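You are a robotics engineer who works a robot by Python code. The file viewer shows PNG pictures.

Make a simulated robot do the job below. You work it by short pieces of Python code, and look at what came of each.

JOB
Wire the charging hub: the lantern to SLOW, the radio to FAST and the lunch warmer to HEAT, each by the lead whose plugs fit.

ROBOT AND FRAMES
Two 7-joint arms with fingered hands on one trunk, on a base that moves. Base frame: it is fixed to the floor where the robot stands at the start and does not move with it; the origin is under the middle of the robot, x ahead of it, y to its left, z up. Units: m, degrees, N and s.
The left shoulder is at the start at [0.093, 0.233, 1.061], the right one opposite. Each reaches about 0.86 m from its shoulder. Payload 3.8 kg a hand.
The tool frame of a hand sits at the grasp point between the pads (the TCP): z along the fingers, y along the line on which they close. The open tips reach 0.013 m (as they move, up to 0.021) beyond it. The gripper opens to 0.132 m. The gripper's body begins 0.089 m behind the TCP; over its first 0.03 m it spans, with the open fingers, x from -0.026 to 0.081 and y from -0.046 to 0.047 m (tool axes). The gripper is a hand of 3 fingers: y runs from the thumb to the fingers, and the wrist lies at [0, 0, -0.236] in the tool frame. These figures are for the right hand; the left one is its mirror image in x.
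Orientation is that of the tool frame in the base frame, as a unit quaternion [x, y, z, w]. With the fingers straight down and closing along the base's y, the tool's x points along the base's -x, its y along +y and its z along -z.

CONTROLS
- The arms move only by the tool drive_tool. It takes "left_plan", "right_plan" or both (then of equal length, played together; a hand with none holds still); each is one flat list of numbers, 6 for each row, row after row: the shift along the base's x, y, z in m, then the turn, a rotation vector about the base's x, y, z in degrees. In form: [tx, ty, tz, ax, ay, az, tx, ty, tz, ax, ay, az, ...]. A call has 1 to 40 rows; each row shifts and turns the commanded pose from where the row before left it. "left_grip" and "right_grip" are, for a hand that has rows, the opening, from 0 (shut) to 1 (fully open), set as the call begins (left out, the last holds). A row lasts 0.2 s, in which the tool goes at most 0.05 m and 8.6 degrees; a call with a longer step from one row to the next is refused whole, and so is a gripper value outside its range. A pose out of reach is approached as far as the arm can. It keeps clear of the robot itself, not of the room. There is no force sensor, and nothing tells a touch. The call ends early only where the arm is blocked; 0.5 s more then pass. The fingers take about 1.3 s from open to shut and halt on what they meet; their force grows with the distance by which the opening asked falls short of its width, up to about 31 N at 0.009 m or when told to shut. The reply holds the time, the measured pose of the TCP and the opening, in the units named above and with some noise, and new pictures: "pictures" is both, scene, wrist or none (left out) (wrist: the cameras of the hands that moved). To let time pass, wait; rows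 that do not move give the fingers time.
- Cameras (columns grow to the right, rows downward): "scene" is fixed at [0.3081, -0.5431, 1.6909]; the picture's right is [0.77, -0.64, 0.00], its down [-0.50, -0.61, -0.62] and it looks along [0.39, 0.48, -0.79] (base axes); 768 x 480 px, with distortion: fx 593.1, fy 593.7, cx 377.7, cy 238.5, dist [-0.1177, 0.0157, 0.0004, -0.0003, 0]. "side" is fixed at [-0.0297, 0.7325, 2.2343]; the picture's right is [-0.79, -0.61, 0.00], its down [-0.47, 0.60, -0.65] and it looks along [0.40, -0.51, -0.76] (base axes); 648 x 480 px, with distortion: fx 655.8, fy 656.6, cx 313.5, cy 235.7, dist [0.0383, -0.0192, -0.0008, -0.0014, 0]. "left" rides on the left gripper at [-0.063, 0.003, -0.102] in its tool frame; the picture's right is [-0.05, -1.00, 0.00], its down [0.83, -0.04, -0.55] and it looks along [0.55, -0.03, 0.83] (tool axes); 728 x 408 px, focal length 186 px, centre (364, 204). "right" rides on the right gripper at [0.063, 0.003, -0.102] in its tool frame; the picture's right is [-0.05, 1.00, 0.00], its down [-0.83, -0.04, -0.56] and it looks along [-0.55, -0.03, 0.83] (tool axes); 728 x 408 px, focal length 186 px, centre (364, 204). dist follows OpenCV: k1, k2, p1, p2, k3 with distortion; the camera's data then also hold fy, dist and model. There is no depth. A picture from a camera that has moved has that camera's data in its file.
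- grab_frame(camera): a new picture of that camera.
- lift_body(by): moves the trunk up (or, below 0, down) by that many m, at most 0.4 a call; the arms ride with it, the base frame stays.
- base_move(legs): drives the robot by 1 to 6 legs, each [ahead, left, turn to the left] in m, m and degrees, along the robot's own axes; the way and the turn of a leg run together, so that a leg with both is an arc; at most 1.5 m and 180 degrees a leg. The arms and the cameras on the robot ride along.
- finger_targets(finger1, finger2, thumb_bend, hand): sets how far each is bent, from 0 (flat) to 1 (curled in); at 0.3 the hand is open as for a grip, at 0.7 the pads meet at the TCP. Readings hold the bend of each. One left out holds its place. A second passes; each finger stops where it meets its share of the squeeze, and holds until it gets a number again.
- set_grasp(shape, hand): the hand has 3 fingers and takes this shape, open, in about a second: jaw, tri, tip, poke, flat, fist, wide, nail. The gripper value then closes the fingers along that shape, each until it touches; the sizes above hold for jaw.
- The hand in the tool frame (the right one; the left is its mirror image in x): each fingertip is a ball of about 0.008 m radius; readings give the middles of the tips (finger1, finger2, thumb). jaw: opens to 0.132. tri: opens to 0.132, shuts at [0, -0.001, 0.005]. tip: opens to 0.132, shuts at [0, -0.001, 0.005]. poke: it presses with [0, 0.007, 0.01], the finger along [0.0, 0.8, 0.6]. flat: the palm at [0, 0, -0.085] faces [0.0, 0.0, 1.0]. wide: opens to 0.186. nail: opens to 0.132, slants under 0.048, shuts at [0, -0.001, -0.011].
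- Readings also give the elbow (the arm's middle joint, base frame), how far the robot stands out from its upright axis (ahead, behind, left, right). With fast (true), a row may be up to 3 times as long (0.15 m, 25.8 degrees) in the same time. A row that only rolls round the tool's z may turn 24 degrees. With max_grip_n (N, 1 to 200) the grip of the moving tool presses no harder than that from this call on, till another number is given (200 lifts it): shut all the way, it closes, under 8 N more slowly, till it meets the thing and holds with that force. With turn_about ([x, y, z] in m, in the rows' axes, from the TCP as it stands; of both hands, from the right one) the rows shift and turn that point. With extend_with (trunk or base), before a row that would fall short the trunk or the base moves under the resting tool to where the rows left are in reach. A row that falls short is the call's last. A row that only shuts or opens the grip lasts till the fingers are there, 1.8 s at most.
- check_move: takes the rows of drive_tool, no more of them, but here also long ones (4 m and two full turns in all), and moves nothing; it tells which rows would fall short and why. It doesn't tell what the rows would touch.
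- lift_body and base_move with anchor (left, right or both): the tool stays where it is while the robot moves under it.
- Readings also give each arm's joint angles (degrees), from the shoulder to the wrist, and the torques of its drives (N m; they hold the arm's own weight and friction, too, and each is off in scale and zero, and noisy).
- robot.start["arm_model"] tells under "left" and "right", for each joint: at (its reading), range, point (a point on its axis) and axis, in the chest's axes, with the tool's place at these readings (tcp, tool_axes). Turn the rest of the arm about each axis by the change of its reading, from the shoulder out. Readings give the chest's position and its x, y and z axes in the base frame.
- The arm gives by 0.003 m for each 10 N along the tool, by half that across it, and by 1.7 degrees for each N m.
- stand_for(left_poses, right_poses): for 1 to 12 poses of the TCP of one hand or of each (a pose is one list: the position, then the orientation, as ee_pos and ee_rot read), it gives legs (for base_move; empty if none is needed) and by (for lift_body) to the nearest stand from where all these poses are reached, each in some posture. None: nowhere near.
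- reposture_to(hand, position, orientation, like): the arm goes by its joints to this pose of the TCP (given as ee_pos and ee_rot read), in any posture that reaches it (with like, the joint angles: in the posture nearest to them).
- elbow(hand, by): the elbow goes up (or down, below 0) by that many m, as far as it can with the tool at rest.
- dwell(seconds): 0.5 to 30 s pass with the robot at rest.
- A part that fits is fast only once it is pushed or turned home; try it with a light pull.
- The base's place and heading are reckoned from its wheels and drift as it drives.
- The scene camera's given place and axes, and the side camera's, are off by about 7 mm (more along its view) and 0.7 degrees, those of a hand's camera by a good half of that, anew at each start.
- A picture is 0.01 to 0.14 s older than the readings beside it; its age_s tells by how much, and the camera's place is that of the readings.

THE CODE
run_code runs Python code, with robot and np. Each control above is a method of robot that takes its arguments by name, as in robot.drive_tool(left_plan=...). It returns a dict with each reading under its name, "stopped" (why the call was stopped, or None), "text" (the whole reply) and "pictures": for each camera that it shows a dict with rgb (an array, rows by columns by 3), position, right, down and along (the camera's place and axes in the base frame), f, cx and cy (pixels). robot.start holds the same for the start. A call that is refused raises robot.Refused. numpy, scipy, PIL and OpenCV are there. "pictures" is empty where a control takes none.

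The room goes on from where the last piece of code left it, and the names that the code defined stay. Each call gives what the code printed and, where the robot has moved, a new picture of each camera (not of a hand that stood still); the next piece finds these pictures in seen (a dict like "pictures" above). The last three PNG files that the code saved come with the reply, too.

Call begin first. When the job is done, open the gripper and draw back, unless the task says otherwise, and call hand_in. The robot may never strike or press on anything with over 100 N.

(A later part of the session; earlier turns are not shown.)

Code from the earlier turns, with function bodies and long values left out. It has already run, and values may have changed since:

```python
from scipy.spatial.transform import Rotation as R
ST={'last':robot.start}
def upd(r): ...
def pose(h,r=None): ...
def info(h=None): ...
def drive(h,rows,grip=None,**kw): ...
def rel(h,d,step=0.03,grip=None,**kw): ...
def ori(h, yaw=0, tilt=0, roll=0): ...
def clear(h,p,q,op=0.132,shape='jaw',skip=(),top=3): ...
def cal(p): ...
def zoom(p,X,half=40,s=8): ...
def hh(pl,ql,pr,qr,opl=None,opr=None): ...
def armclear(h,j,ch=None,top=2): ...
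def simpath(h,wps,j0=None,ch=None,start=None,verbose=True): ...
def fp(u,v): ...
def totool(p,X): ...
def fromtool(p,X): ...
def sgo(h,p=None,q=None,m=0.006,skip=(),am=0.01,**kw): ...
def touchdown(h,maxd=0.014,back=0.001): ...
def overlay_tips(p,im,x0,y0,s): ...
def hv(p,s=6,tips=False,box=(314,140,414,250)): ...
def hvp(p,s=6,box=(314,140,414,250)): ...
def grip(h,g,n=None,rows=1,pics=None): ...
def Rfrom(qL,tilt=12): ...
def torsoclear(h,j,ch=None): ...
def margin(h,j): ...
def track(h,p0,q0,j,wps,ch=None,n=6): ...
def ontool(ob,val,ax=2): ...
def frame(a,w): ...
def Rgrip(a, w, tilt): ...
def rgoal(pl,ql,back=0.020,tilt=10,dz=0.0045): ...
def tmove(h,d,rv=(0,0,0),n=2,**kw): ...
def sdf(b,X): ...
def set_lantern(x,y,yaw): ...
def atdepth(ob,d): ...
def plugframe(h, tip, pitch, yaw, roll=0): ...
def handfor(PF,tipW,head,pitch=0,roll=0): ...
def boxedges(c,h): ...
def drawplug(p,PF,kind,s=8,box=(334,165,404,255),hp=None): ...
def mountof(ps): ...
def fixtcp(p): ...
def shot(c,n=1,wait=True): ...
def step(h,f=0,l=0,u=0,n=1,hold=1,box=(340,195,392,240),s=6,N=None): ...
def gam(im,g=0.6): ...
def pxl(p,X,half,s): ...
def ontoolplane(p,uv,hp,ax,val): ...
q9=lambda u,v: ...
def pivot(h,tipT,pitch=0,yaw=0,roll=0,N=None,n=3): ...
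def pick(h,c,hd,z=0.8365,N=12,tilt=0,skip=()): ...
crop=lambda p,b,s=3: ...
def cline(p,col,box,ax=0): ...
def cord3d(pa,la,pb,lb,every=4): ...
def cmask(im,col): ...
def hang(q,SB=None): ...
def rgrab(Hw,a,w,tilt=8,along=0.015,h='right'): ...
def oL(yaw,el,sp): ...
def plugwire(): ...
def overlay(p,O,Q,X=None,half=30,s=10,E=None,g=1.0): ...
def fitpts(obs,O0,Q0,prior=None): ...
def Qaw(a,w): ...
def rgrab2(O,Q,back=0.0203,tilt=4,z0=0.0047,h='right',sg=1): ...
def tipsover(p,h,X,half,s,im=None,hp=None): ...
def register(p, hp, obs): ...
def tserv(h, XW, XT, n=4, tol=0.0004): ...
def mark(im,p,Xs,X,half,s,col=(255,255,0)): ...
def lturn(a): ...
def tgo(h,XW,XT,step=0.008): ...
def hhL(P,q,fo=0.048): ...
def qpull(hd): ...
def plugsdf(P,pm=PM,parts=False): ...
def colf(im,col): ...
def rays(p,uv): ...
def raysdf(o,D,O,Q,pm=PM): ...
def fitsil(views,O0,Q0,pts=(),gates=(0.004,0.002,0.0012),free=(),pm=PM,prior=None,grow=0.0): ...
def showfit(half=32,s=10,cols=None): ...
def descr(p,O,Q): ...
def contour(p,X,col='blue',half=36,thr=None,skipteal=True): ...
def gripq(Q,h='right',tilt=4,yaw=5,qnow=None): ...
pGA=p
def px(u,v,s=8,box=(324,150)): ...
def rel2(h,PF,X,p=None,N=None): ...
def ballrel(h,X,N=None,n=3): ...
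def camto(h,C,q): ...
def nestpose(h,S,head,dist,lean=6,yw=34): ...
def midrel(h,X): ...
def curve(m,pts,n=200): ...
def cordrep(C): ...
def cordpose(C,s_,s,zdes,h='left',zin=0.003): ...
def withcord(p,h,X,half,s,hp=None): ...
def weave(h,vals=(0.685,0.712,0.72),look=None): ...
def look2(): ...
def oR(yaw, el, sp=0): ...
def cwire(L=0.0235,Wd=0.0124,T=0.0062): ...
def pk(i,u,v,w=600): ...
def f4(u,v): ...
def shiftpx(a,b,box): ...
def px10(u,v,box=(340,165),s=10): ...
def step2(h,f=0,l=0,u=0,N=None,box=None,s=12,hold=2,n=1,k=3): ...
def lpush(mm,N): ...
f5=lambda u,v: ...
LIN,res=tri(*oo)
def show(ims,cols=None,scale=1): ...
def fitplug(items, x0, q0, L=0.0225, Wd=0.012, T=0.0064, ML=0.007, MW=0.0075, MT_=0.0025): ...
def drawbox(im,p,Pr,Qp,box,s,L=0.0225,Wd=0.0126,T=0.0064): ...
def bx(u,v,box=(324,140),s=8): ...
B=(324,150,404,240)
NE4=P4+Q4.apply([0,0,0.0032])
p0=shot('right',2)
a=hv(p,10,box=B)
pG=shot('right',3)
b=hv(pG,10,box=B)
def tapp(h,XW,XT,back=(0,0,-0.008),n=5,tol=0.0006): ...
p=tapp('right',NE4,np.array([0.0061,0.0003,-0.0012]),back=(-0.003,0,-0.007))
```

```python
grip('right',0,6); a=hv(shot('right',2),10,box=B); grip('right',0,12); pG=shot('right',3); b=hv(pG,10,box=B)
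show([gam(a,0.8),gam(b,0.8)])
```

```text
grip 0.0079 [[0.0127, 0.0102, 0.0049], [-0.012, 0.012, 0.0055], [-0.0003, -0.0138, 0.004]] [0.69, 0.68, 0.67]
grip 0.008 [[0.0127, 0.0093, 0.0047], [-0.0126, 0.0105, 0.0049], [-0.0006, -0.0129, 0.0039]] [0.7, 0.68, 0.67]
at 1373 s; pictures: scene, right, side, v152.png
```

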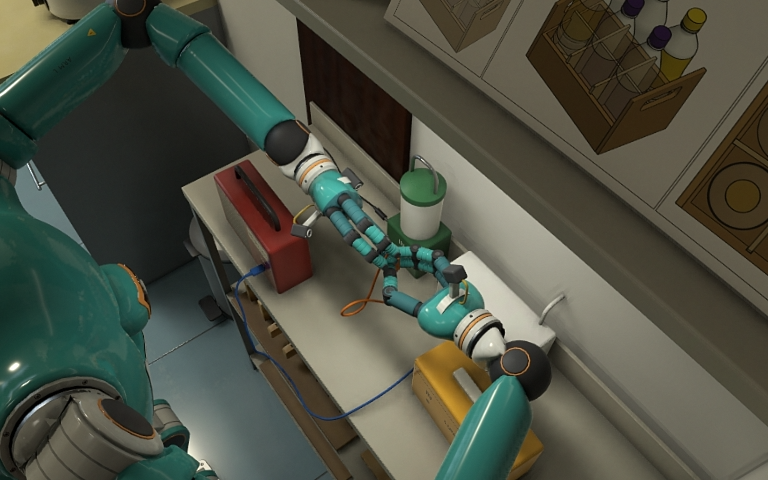

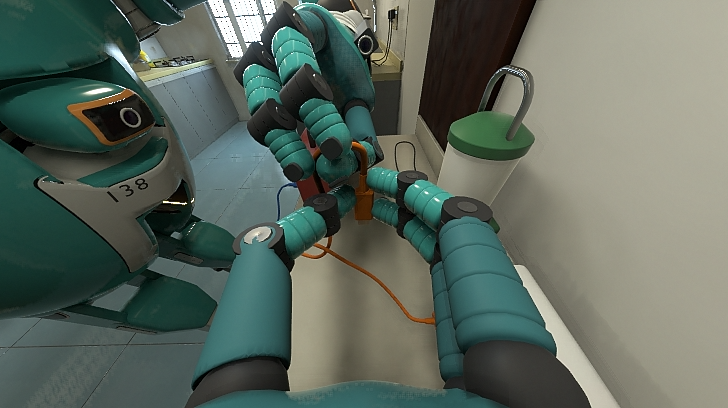

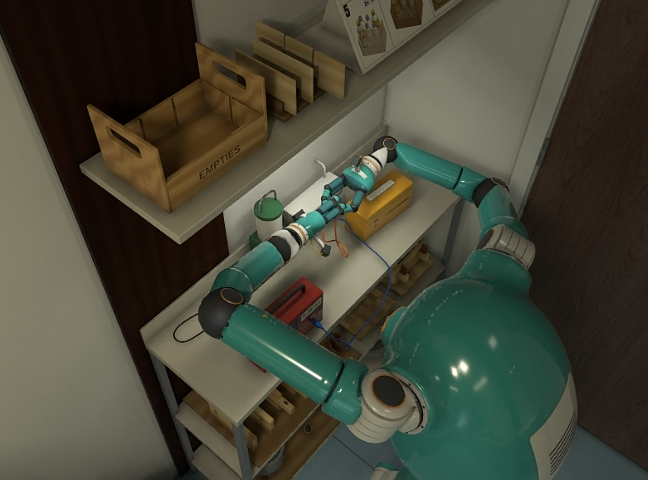

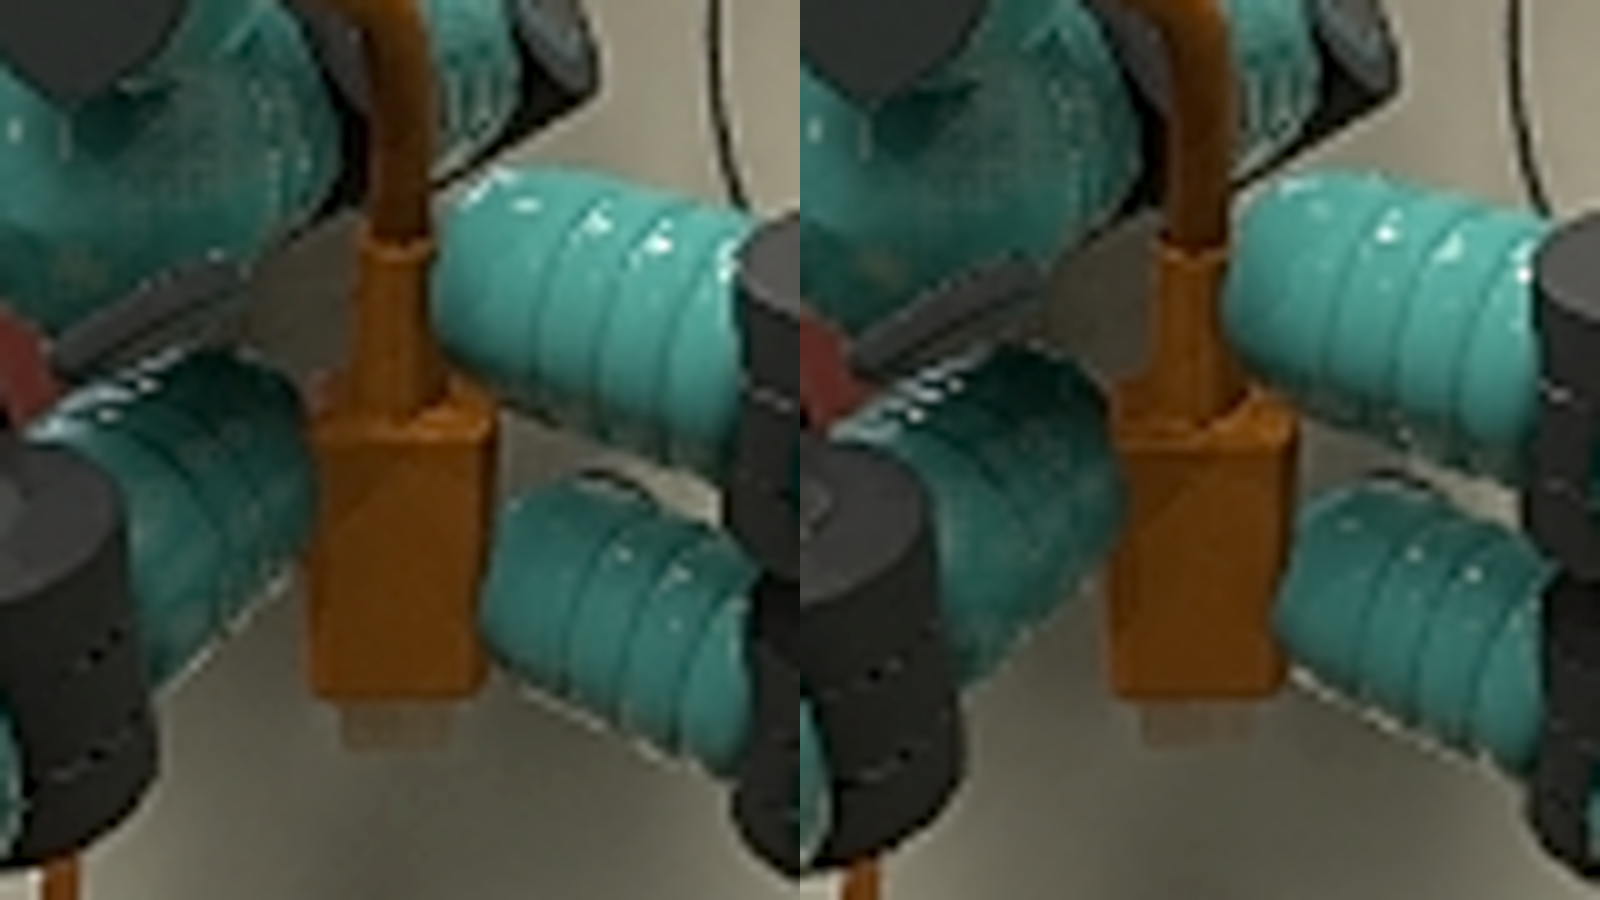

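```python
r=upd(robot.finger_targets(finger1=0.58,finger2=0.58,hand='left')); print(r['left_fingertips'])
B2=(304,110,414,240)
a=hv(shot('right',2),6,box=B2)
pL,qL=pose('left'); tb=qL.apply([0,-0.0084,0.0035])
q2=R.from_euler('x',30,degrees=True)*qL; p2=pL+tb-q2.apply([0,-0.0084,0.0035])
print(q2.apply([0,0,1]),q2.apply([0,0.8,0.6])); simpath('left',[(p2,q2),(p2+[0.006,0.03,-0.003],q2)])
drive('left',[[0,0,0,3,0,0]]*10+[[0]*6],turn_about=[float(x) for x in tb])
b=hv(shot('right',2),6,box=B2); pl=shot('left',2)
show([gam(a,0.8),gam(b,0.8),gam(hv(pl,6,box=(330,130,440,260)),0.7)]); info('left')
```

```text
[[-0.0124, 0.0291, 0.0052], [0.0115, 0.0303, 0.0045], [0.0002, -0.0063, 0.0034]]
[ 0.0019 -0.7802 -0.6256] [-0.4567 -0.8792  0.1359]
left [ 0.6151 -0.1947  1.0414] j [ 157.   25. -137.   91.   52.   31.   41.] err 0.000 arm (0.038, 'shelf') hand [(0.0816, 'ltop')] elb [0.44 0.17 1.36]
left [ 0.6211 -0.1647  1.0384] j [ 156.   29. -138.   93.   51.   32.   39.] err 0.000 arm (0.036, 'shelf') hand [(0.0698, 'ltop')] elb [0.45 0.19 1.36]
left pos [ 0.6164 -0.1945  1.041 ] z [ 0.     -0.7781 -0.6281] y [-0.575  -0.5139  0.6366] open 0.0223 bend [0.57, 0.57, 0.72] 
   j [154.9, 25.9, -134.6, 90.4, 47.7, 30.1, 43.8] elb [0.4496, 0.1745, 1.3533] t 1378.0
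at 1378 s; pictures: scene, left, side, v153.png
```

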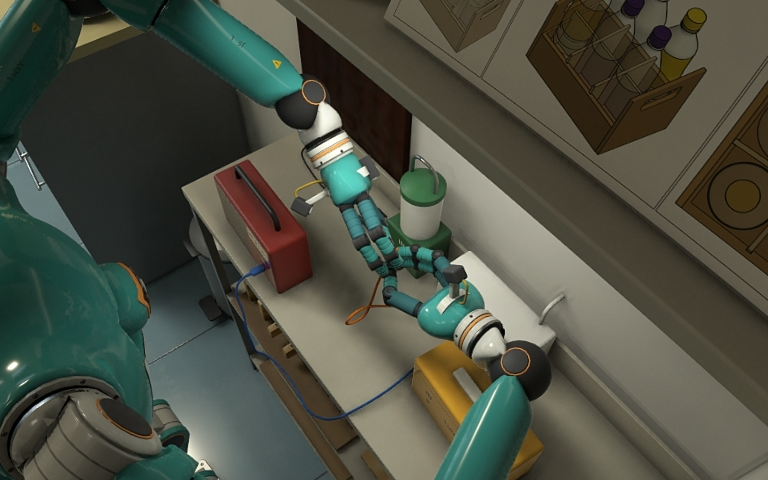

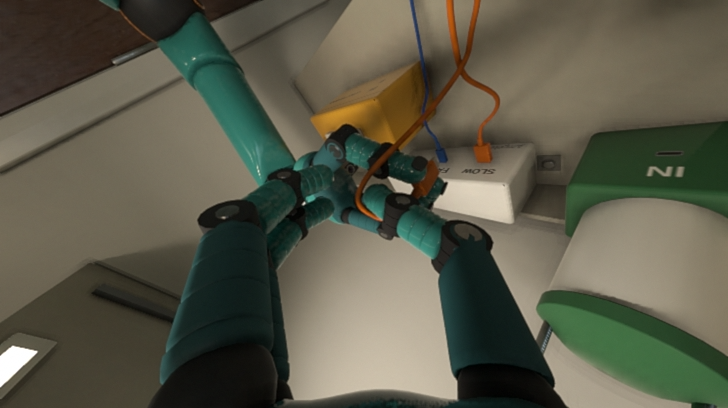

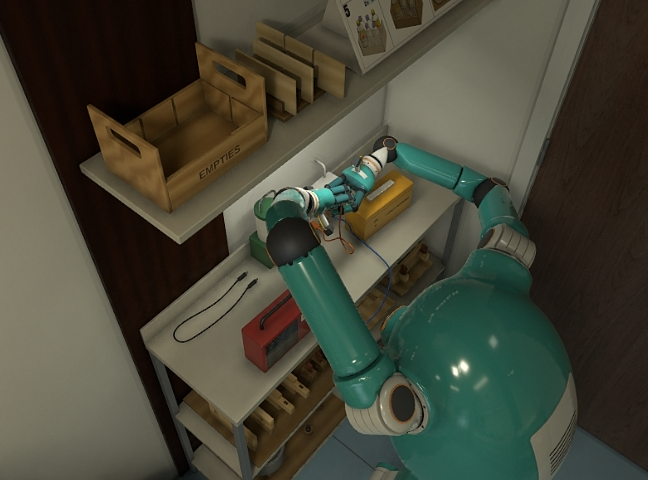

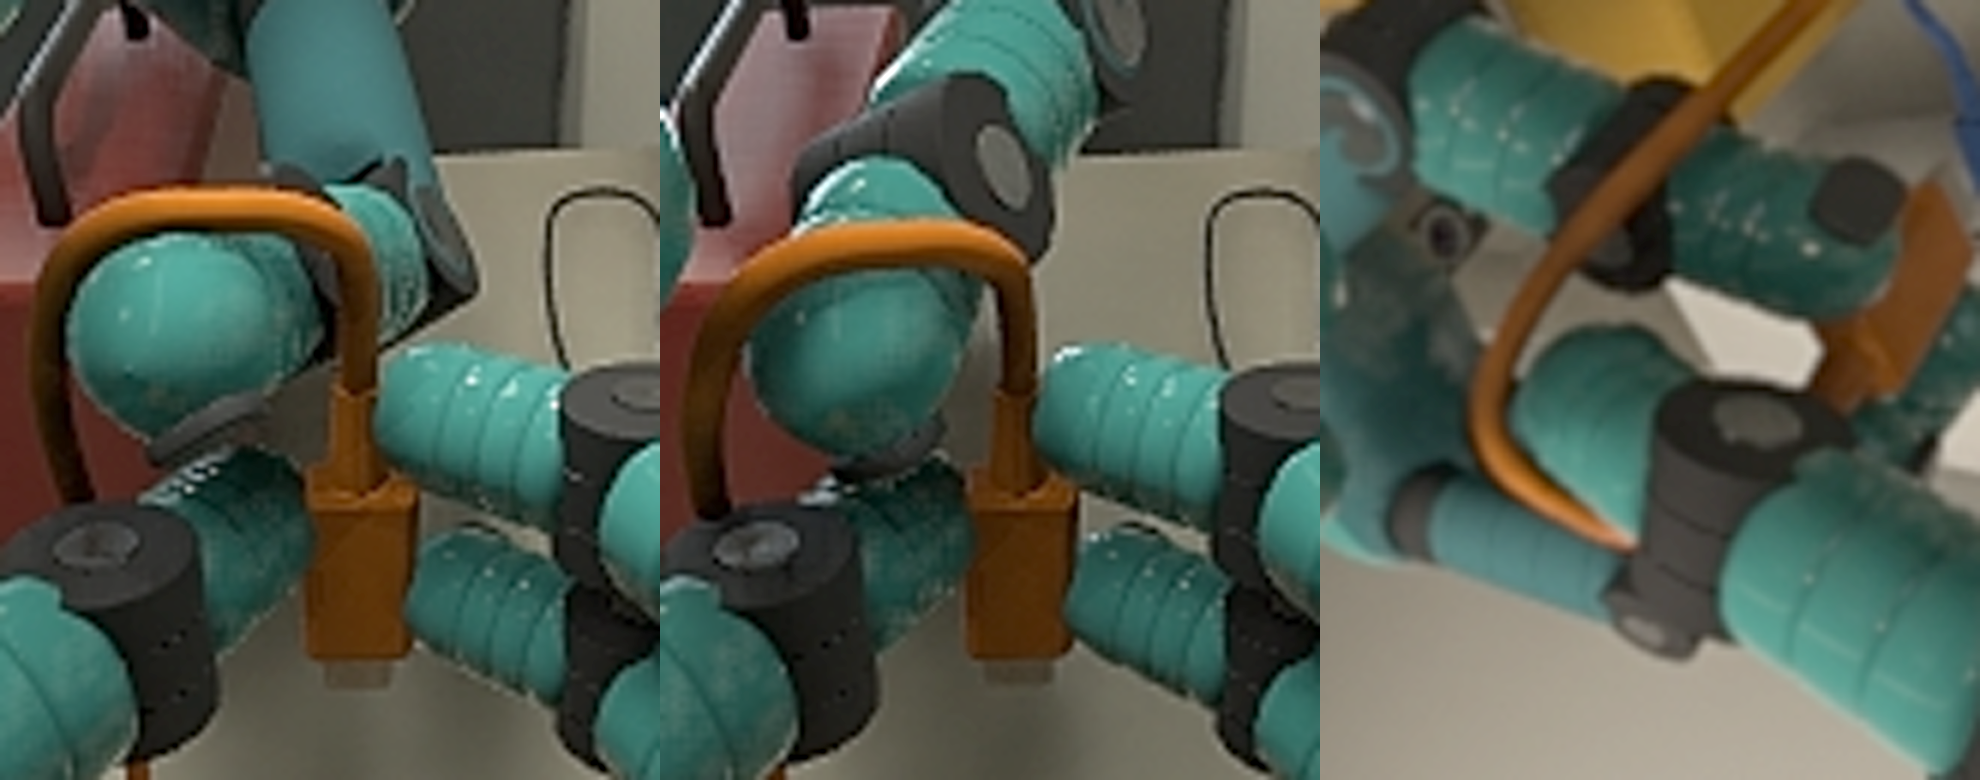

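```python
ims=[]
for d in ([0.001,0.007,-0.0005],[0.001,0.008,-0.0005],[0.001,0.015,0.0]):
    rel('left',d,step=0.003); ims.append(gam(hv(shot('right',2),6,box=B2),0.8))
show(ims); info('left')
```

```text
left pos [ 0.6193 -0.1655  1.0394] z [ 0.     -0.7781 -0.6281] y [-0.575  -0.5139  0.6366] open 0.0216 bend [0.57, 0.57, 0.72] 
   j [151.3, 34.3, -128.6, 94.1, 31.7, 26.5, 52.5] elb [0.4639, 0.2223, 1.3427] t 1382.9
at 1383 s; pictures: scene, left, side, v154.png
```

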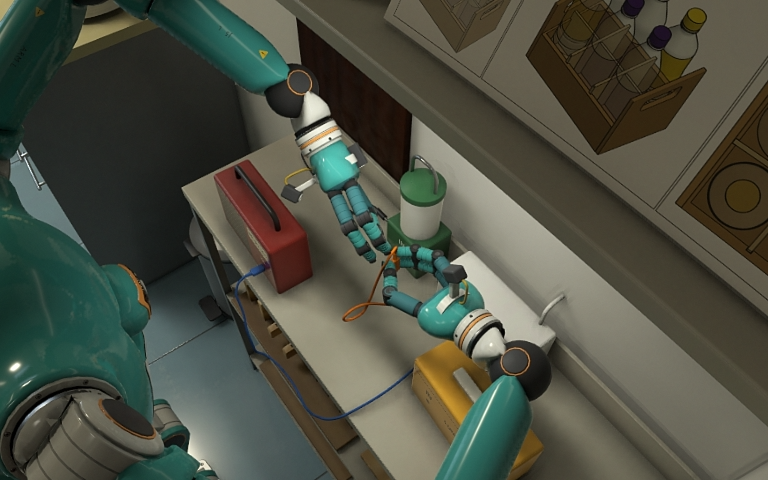

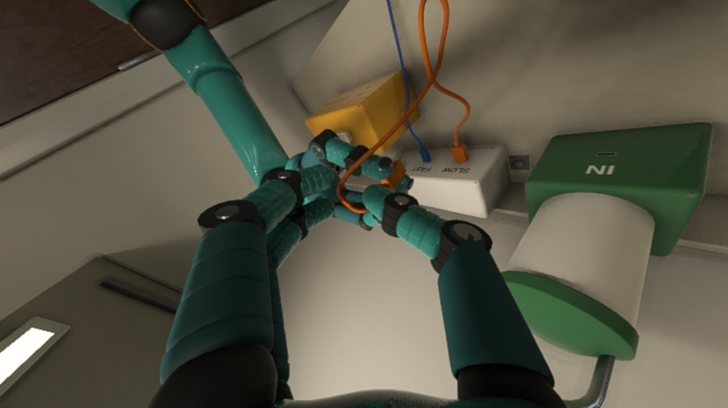

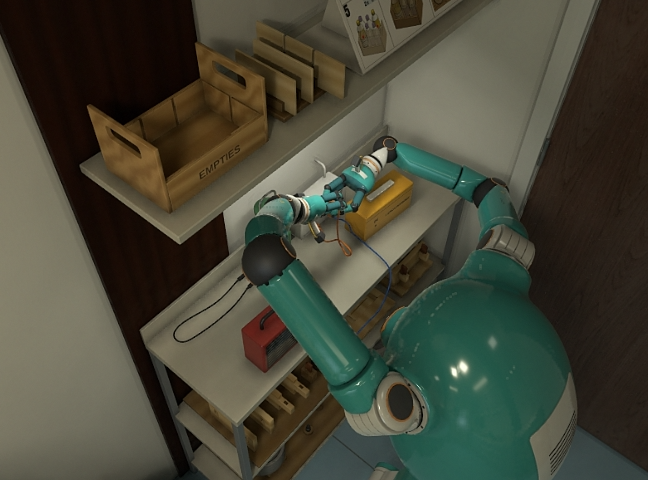

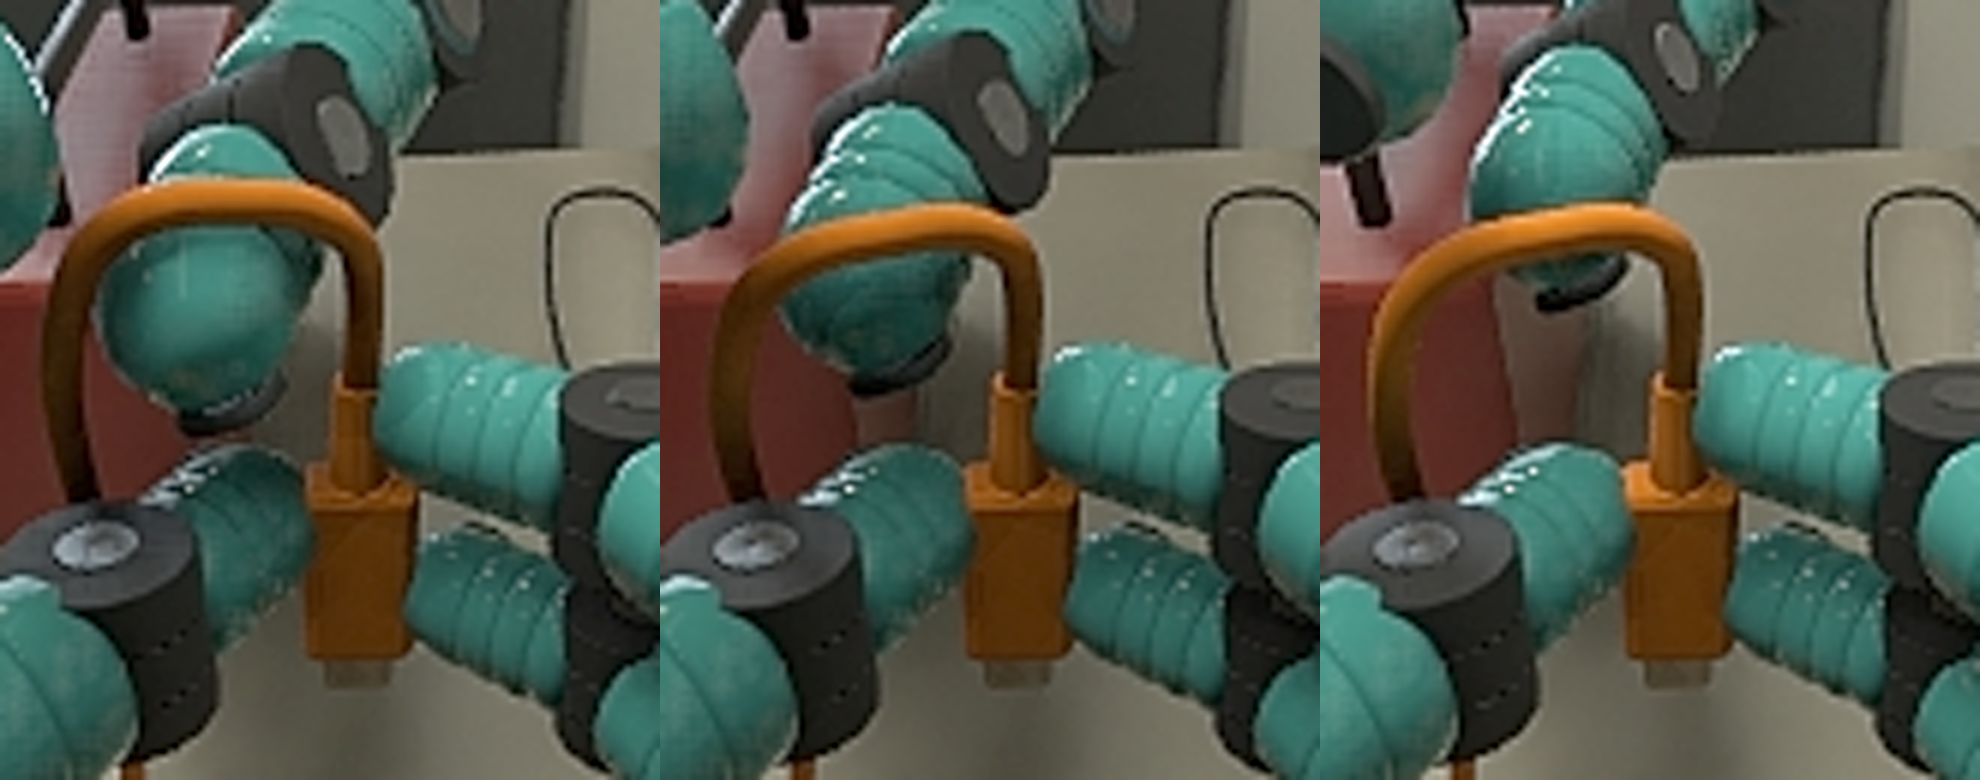

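```python
sgo('left',(0.62,-0.10,1.045),oL(-90,30,-55),step=0.015)
upd(robot.elbow(hand='left',by=-0.12)); info('left')
sgo('left',(0.63,-0.0,1.07),oL(-90,30,-20),step=0.02); info('left')
grip('left',0.3)
for p_,q_ in [((0.63,-0.19,0.99),ori('right',-65,-55)),((0.63,-0.18,0.97),ori('right',-30,-20)),((0.64,-0.15,0.94),ori('right',0,5))]:
    sgo('right',p_,q_,step=0.015,astep=6)
pH=shot('right',3)
show([gam(hv(pG,10,box=B),0.8),gam(hv(pH,10,box=B),0.8)]); info('right')
```

```text
left pos [ 0.6204 -0.0994  1.0488] z [ 0.0024 -0.8665 -0.4992] y [-0.5721 -0.4106  0.71  ] open 0.0216 bend [0.57, 0.57, 0.72] 
   j [113.8, 56.9, -82.2, 104.1, -45.5, 29.6, 104.7] elb [0.4973, 0.3775, 1.1939] t 1386.4
goto err left [-0.0021 -0.0003 -0.003 ] 0.33485751230019106
left pos [ 0.6279 -0.0003  1.067 ] z [-0.0046 -0.8678 -0.4968] y [-0.9396 -0.1663  0.2992] open 0.0216 bend [0.57, 0.57, 0.72] 
   j [100.7, 69.1, -65.7, 105.6, -44.3, 44.4, 64.0] elb [0.4556, 0.4462, 1.1633] t 1388.2
grip 0.0394 [[-0.012, 0.028, 0.0051], [0.012, 0.0269, 0.0052], [-0.0003, -0.0285, 0.0042]] [0.58, 0.58, 0.58]
goto err right [ 0.0011  0.0018 -0.0022] 0.25239762520291714
right pos [ 0.6401 -0.1499  0.9398] z [ 0.0899  0.     -0.996 ] y [0. 1. 0.] open 0.0079 bend [0.7, 0.68, 0.67] 
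   j [95.9, 59.2, -59.0, 106.2, 87.1, -96.6, -22.3] elb [0.4817, -0.4099, 1.1296] t 1396.2
at 1396 s; pictures: scene, right, left, side, v155.png
```

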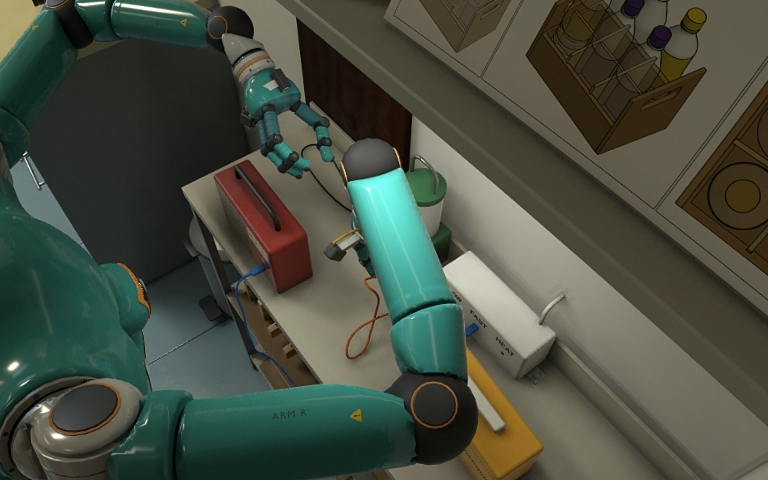

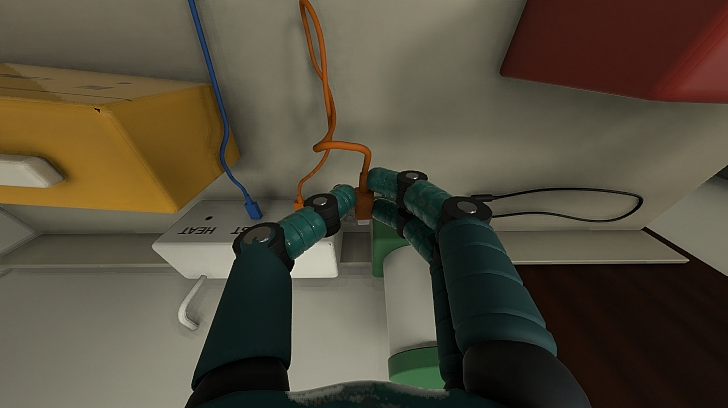

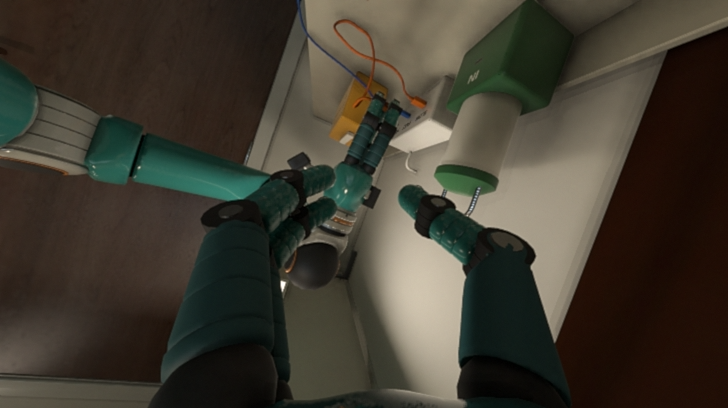

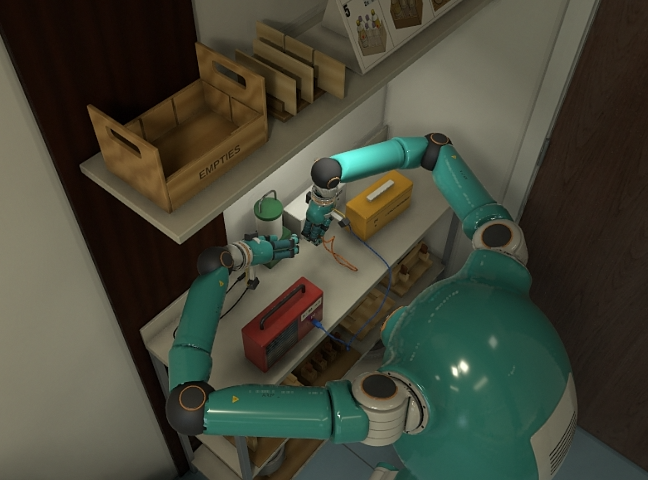

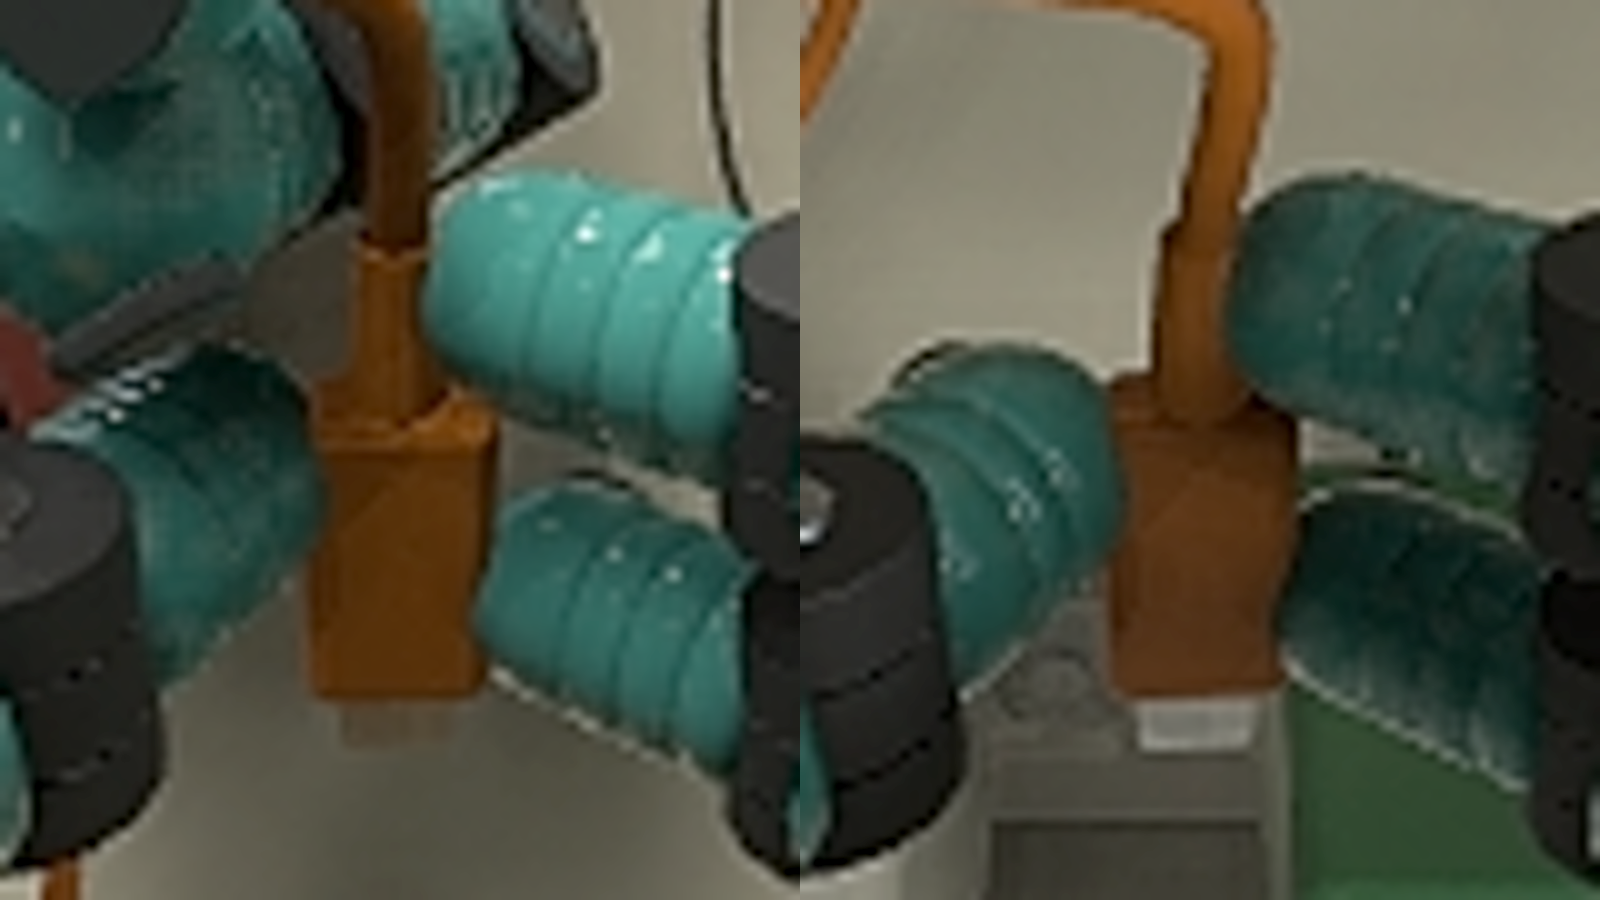

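```python
tp=ontool((cal(pH),bx(1197,750,(324,150),10)),0.0066); rp=ontool((cal(pH),bx(1203,440,(324,150),10)),0.001); fp=ontool((cal(pH),bx(1196,696,(324,150),10)),0.0038)
print(tp,rp,fp,np.linalg.norm(fp-rp))
yw=np.degrees(np.arctan2(tp[1]-rp[1],rp[0]-tp[0])); print('yaw',yw)
PF=plugframe('right',tp+[0,0,0.00125],7,yw)
HL=-2.2; nL=np.array([np.cos(np.radians(HL)),np.sin(np.radians(HL)),0])
pT,qT=handfor(PF,LIN-nL*0.025,HL); print(pT,qT.apply([0,0,1]), clear('right',pT+nL*0.03,qT,0.008))
sgo('right',pT+[-0.01,0,0.02],qT,step=0.012); sgo('right',pT,qT,step=0.008)
ql=ori('left',-90,56)
print(simpath('left',[((0.69,0.02,0.98),ql),((0.70,-0.005,0.872),ql)]), hh(np.array((0.70,-0.005,0.872)),ql,pT+nL*0.035,qT))
```

```text
[-0.028   0.0572  0.0066] [0.0024 0.0498 0.001 ] [-0.0205  0.0547  0.0038] 0.02361371435024906
yaw 13.716968729919873
[ 0.6571 -0.145   0.8647] [ 0.1172 -0.0334 -0.9925] [(0.0088, 'lbase'), (0.0098, 'ltop'), (0.0318, 'table')]
goto err right [-0.0028  0.0012 -0.0001] 0.26901849134305855
left [0.69 0.02 0.98] j [ 92.  60. -64.  90. -49.  51.  34.] err 0.000 arm (0.087, 'wall') hand [(0.055, 'radio')] elb [0.47 0.42 1.11]
left [ 0.7   -0.005  0.872] j [ 84.  51. -67.  82. -52.  46.  25.] err 0.000 arm (0.045, 'radio') hand [(0.0328, 'table')] elb [0.48 0.39 1.05]
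(array([ 84.0924,  50.7692, -67.0535,  81.6871, -52.1325,  46.2578,
        24.6103]), np.float64(2.0802483445013207e-06), (0.045, 'radio')) 0.07249807647393168
at 1399 s; pictures: scene, right, side
```

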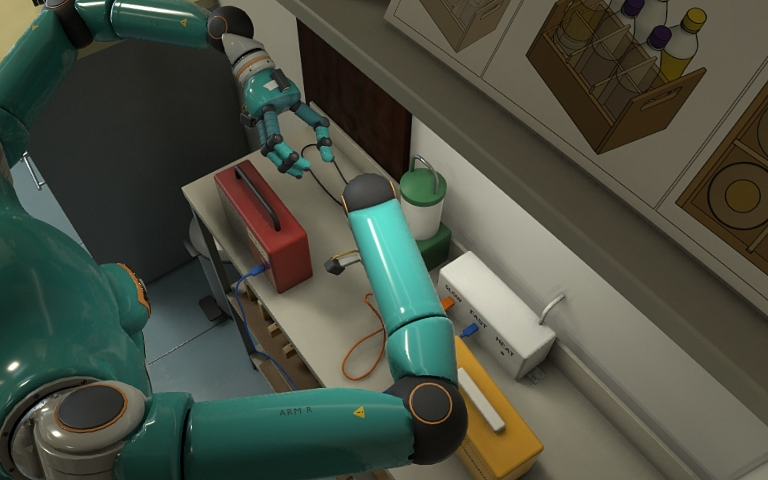

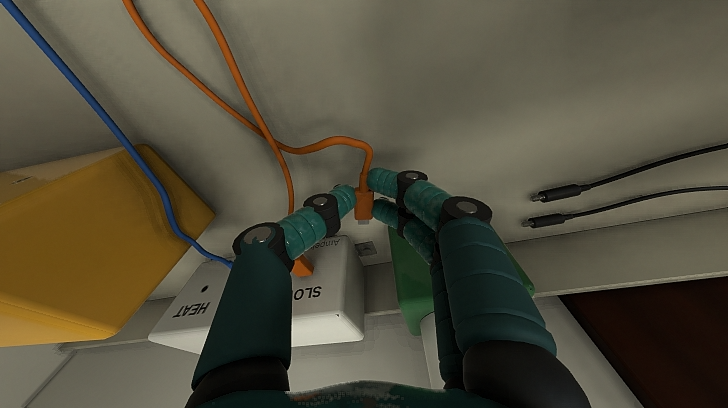

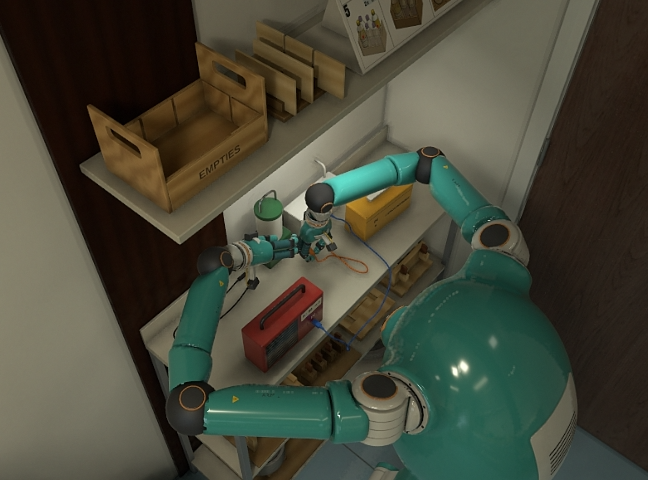

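```python
f_=lambda u,v,z: ontool((cal(pH),bx(u-800,v,(324,150),10)),z)
tp=f_(1197,750,0.0066); rp=f_(1203,440,0.001); fp=f_(1196,696,0.0038)
print(tp,rp,fp,np.linalg.norm(fp-rp))
yw=np.degrees(np.arctan2(tp[1]-rp[1],rp[0]-tp[0])); print('yaw',yw)
PF=plugframe('right',tp+[0,0,0.00125],7,yw)
pT,qT=handfor(PF,LIN-nL*0.025,HL); print(pT,qT.apply([0,0,1]),qT.apply([0,1,0]), clear('right',pT+nL*0.03,qT,0.008))
assert abs(pT[1]-LIN[1])<0.01
sgo('right',pT+[-0.005,0,0.0],qT,step=0.01); sgo('right',pT,qT,step=0.005)
print(hh(np.array((0.705,-0.0,0.872)),ql,pT+nL*0.035,qT))
sgo('left',(0.69,0.03,0.98),ql); sgo('left',(0.705,0.003,0.872),ql,step=0.02)
pl=shot('left',4); pr=shot('right',3)
show([gam(zoom(pl,LIN-nL*0.025,50,9)[0],0.7),gam(hv(pr,9,box=(324,160,404,260)),0.8)])
```

```text
[-0.0251 -0.002   0.0066] [ 0.0048 -0.0002  0.001 ] [-0.0178 -0.0018  0.0038] 0.022781162107078583
yaw -3.4110347055570642
[ 0.6745 -0.0964  0.865 ] [ 0.1218  0.0026 -0.9925] [-0.0211  0.9998 -0.    ] [(0.0013, 'lbase'), (0.0018, 'ltop'), (0.0321, 'table')]
0.036583275071962726
goto err left [ 0.0019  0.0034 -0.005 ] 0.3527857958599089
goto err left [-0.0011 -0.002   0.0052] 0.13032845440762236
at 1404 s; pictures: scene, right, left, side, v156.png
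```

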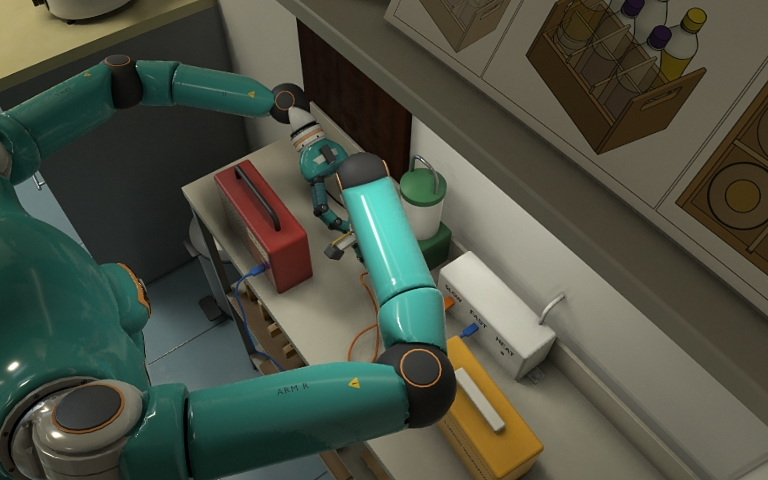

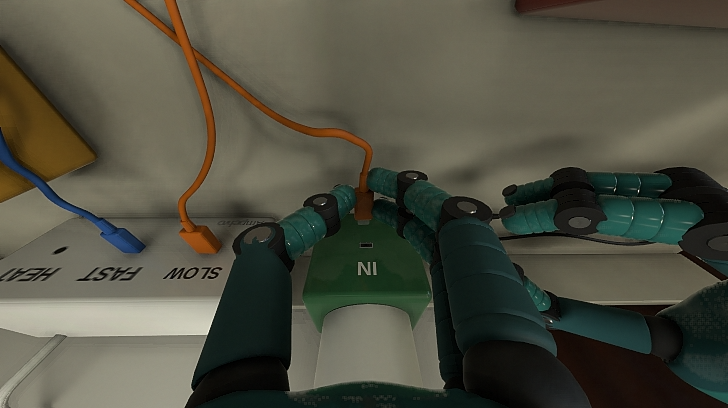

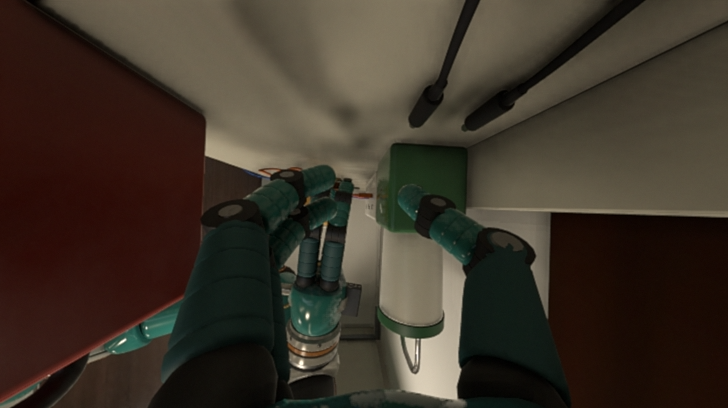

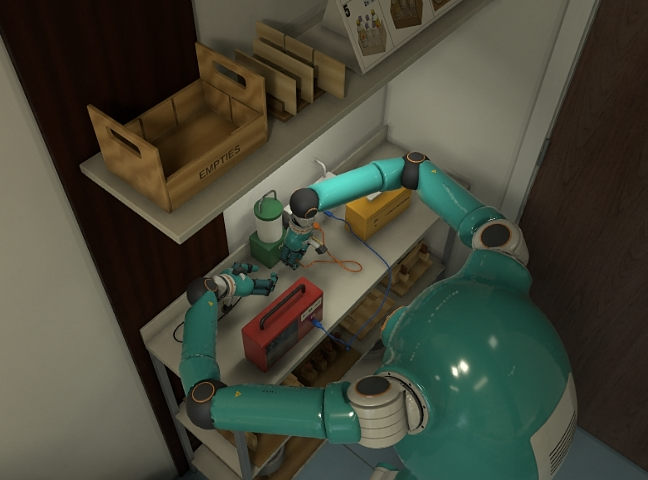

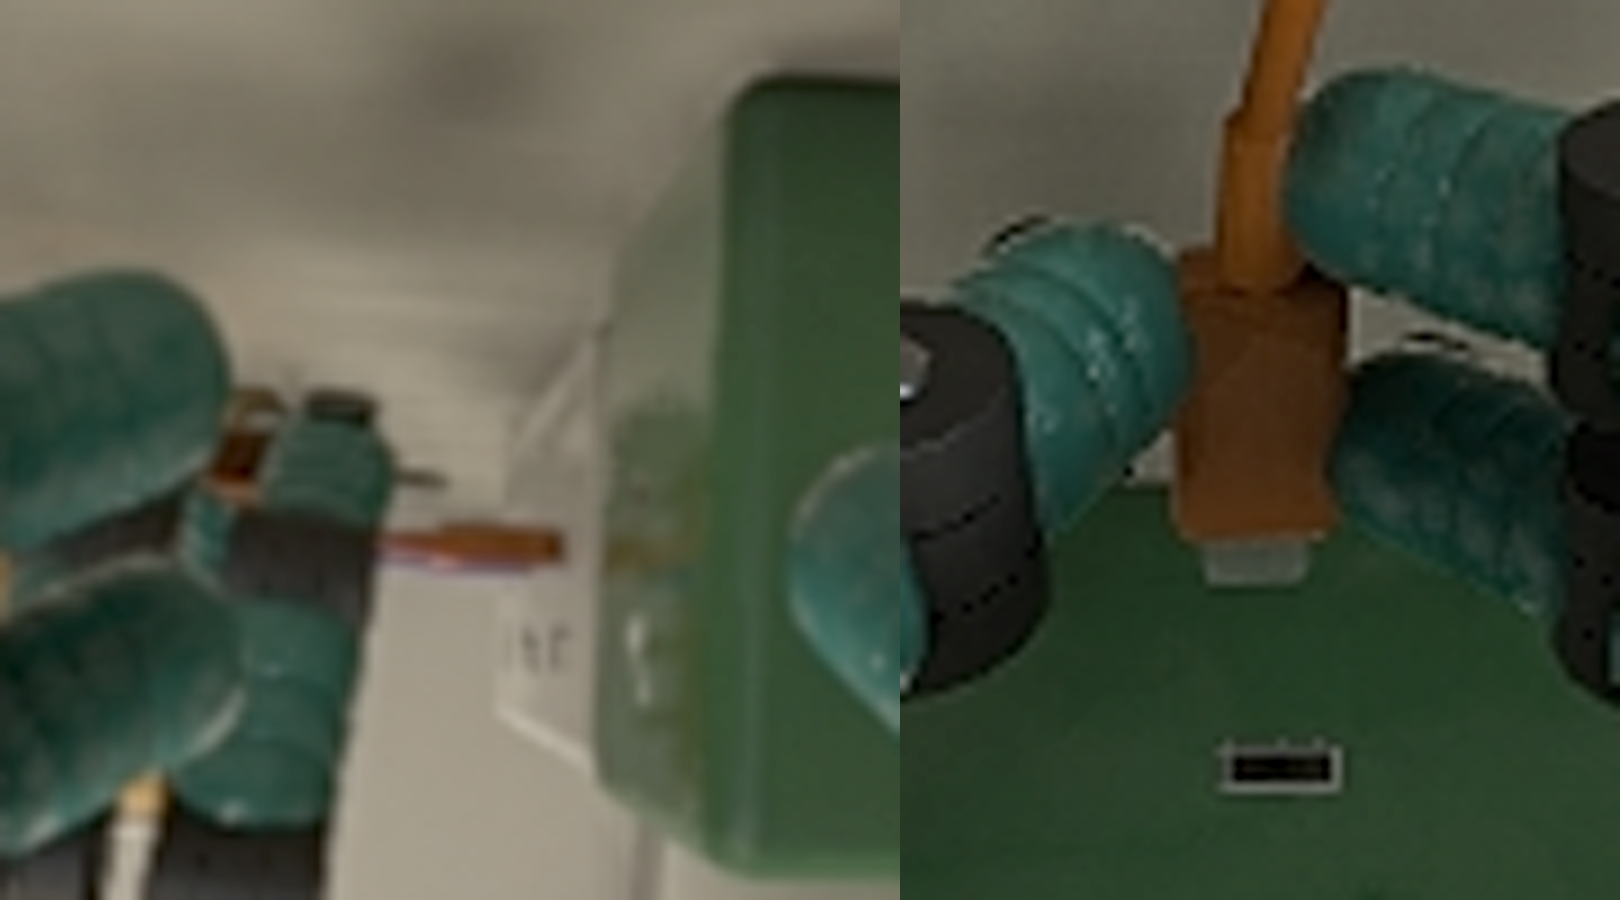

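```python
grip('left',0.6)
sgo('left',(0.697,-0.005,0.872),ql,step=0.005)
CMD={'d':np.zeros(3),'p0':pose('right')[0]}
step('right',f=14,n=4,hold=2,N=nL)
pl=shot('left',8); pr=shot('right',4); ST['p']=pr
im,m=zoom(pl,LIN-nL*0.018,36,14)
def sharp(im,g=0.7,lo=1,hi=99.5):
    a=im.astype(float); l,h=np.percentile(a,[lo,hi]); return (255*np.clip((a-l)/(h-l),0,1)**g).astype(np.uint8)
show([sharp(im),gam(hv(pr,12,box=(334,175,394,259)),0.8)]); print(rel2('right',PF,LIN,pr,nL))
```

```text
grip 0.0776 [[-0.0122, 0.0469, 0.0045], [0.012, 0.0467, 0.0048], [-0.0002, -0.0482, 0.004]] [0.46, 0.46, 0.47]
cmd [14.  0.  0.] meas [14.5 -0.7  1. ] lag [-0.5  0.7 -1. ] tq [13.19, 6.38, 5.2, 1.75, -0.32, -0.05] op 0.0079
[-12.5  -2.4  -1.9]
at 1410 s; pictures: scene, right, left, side, v157.png
```

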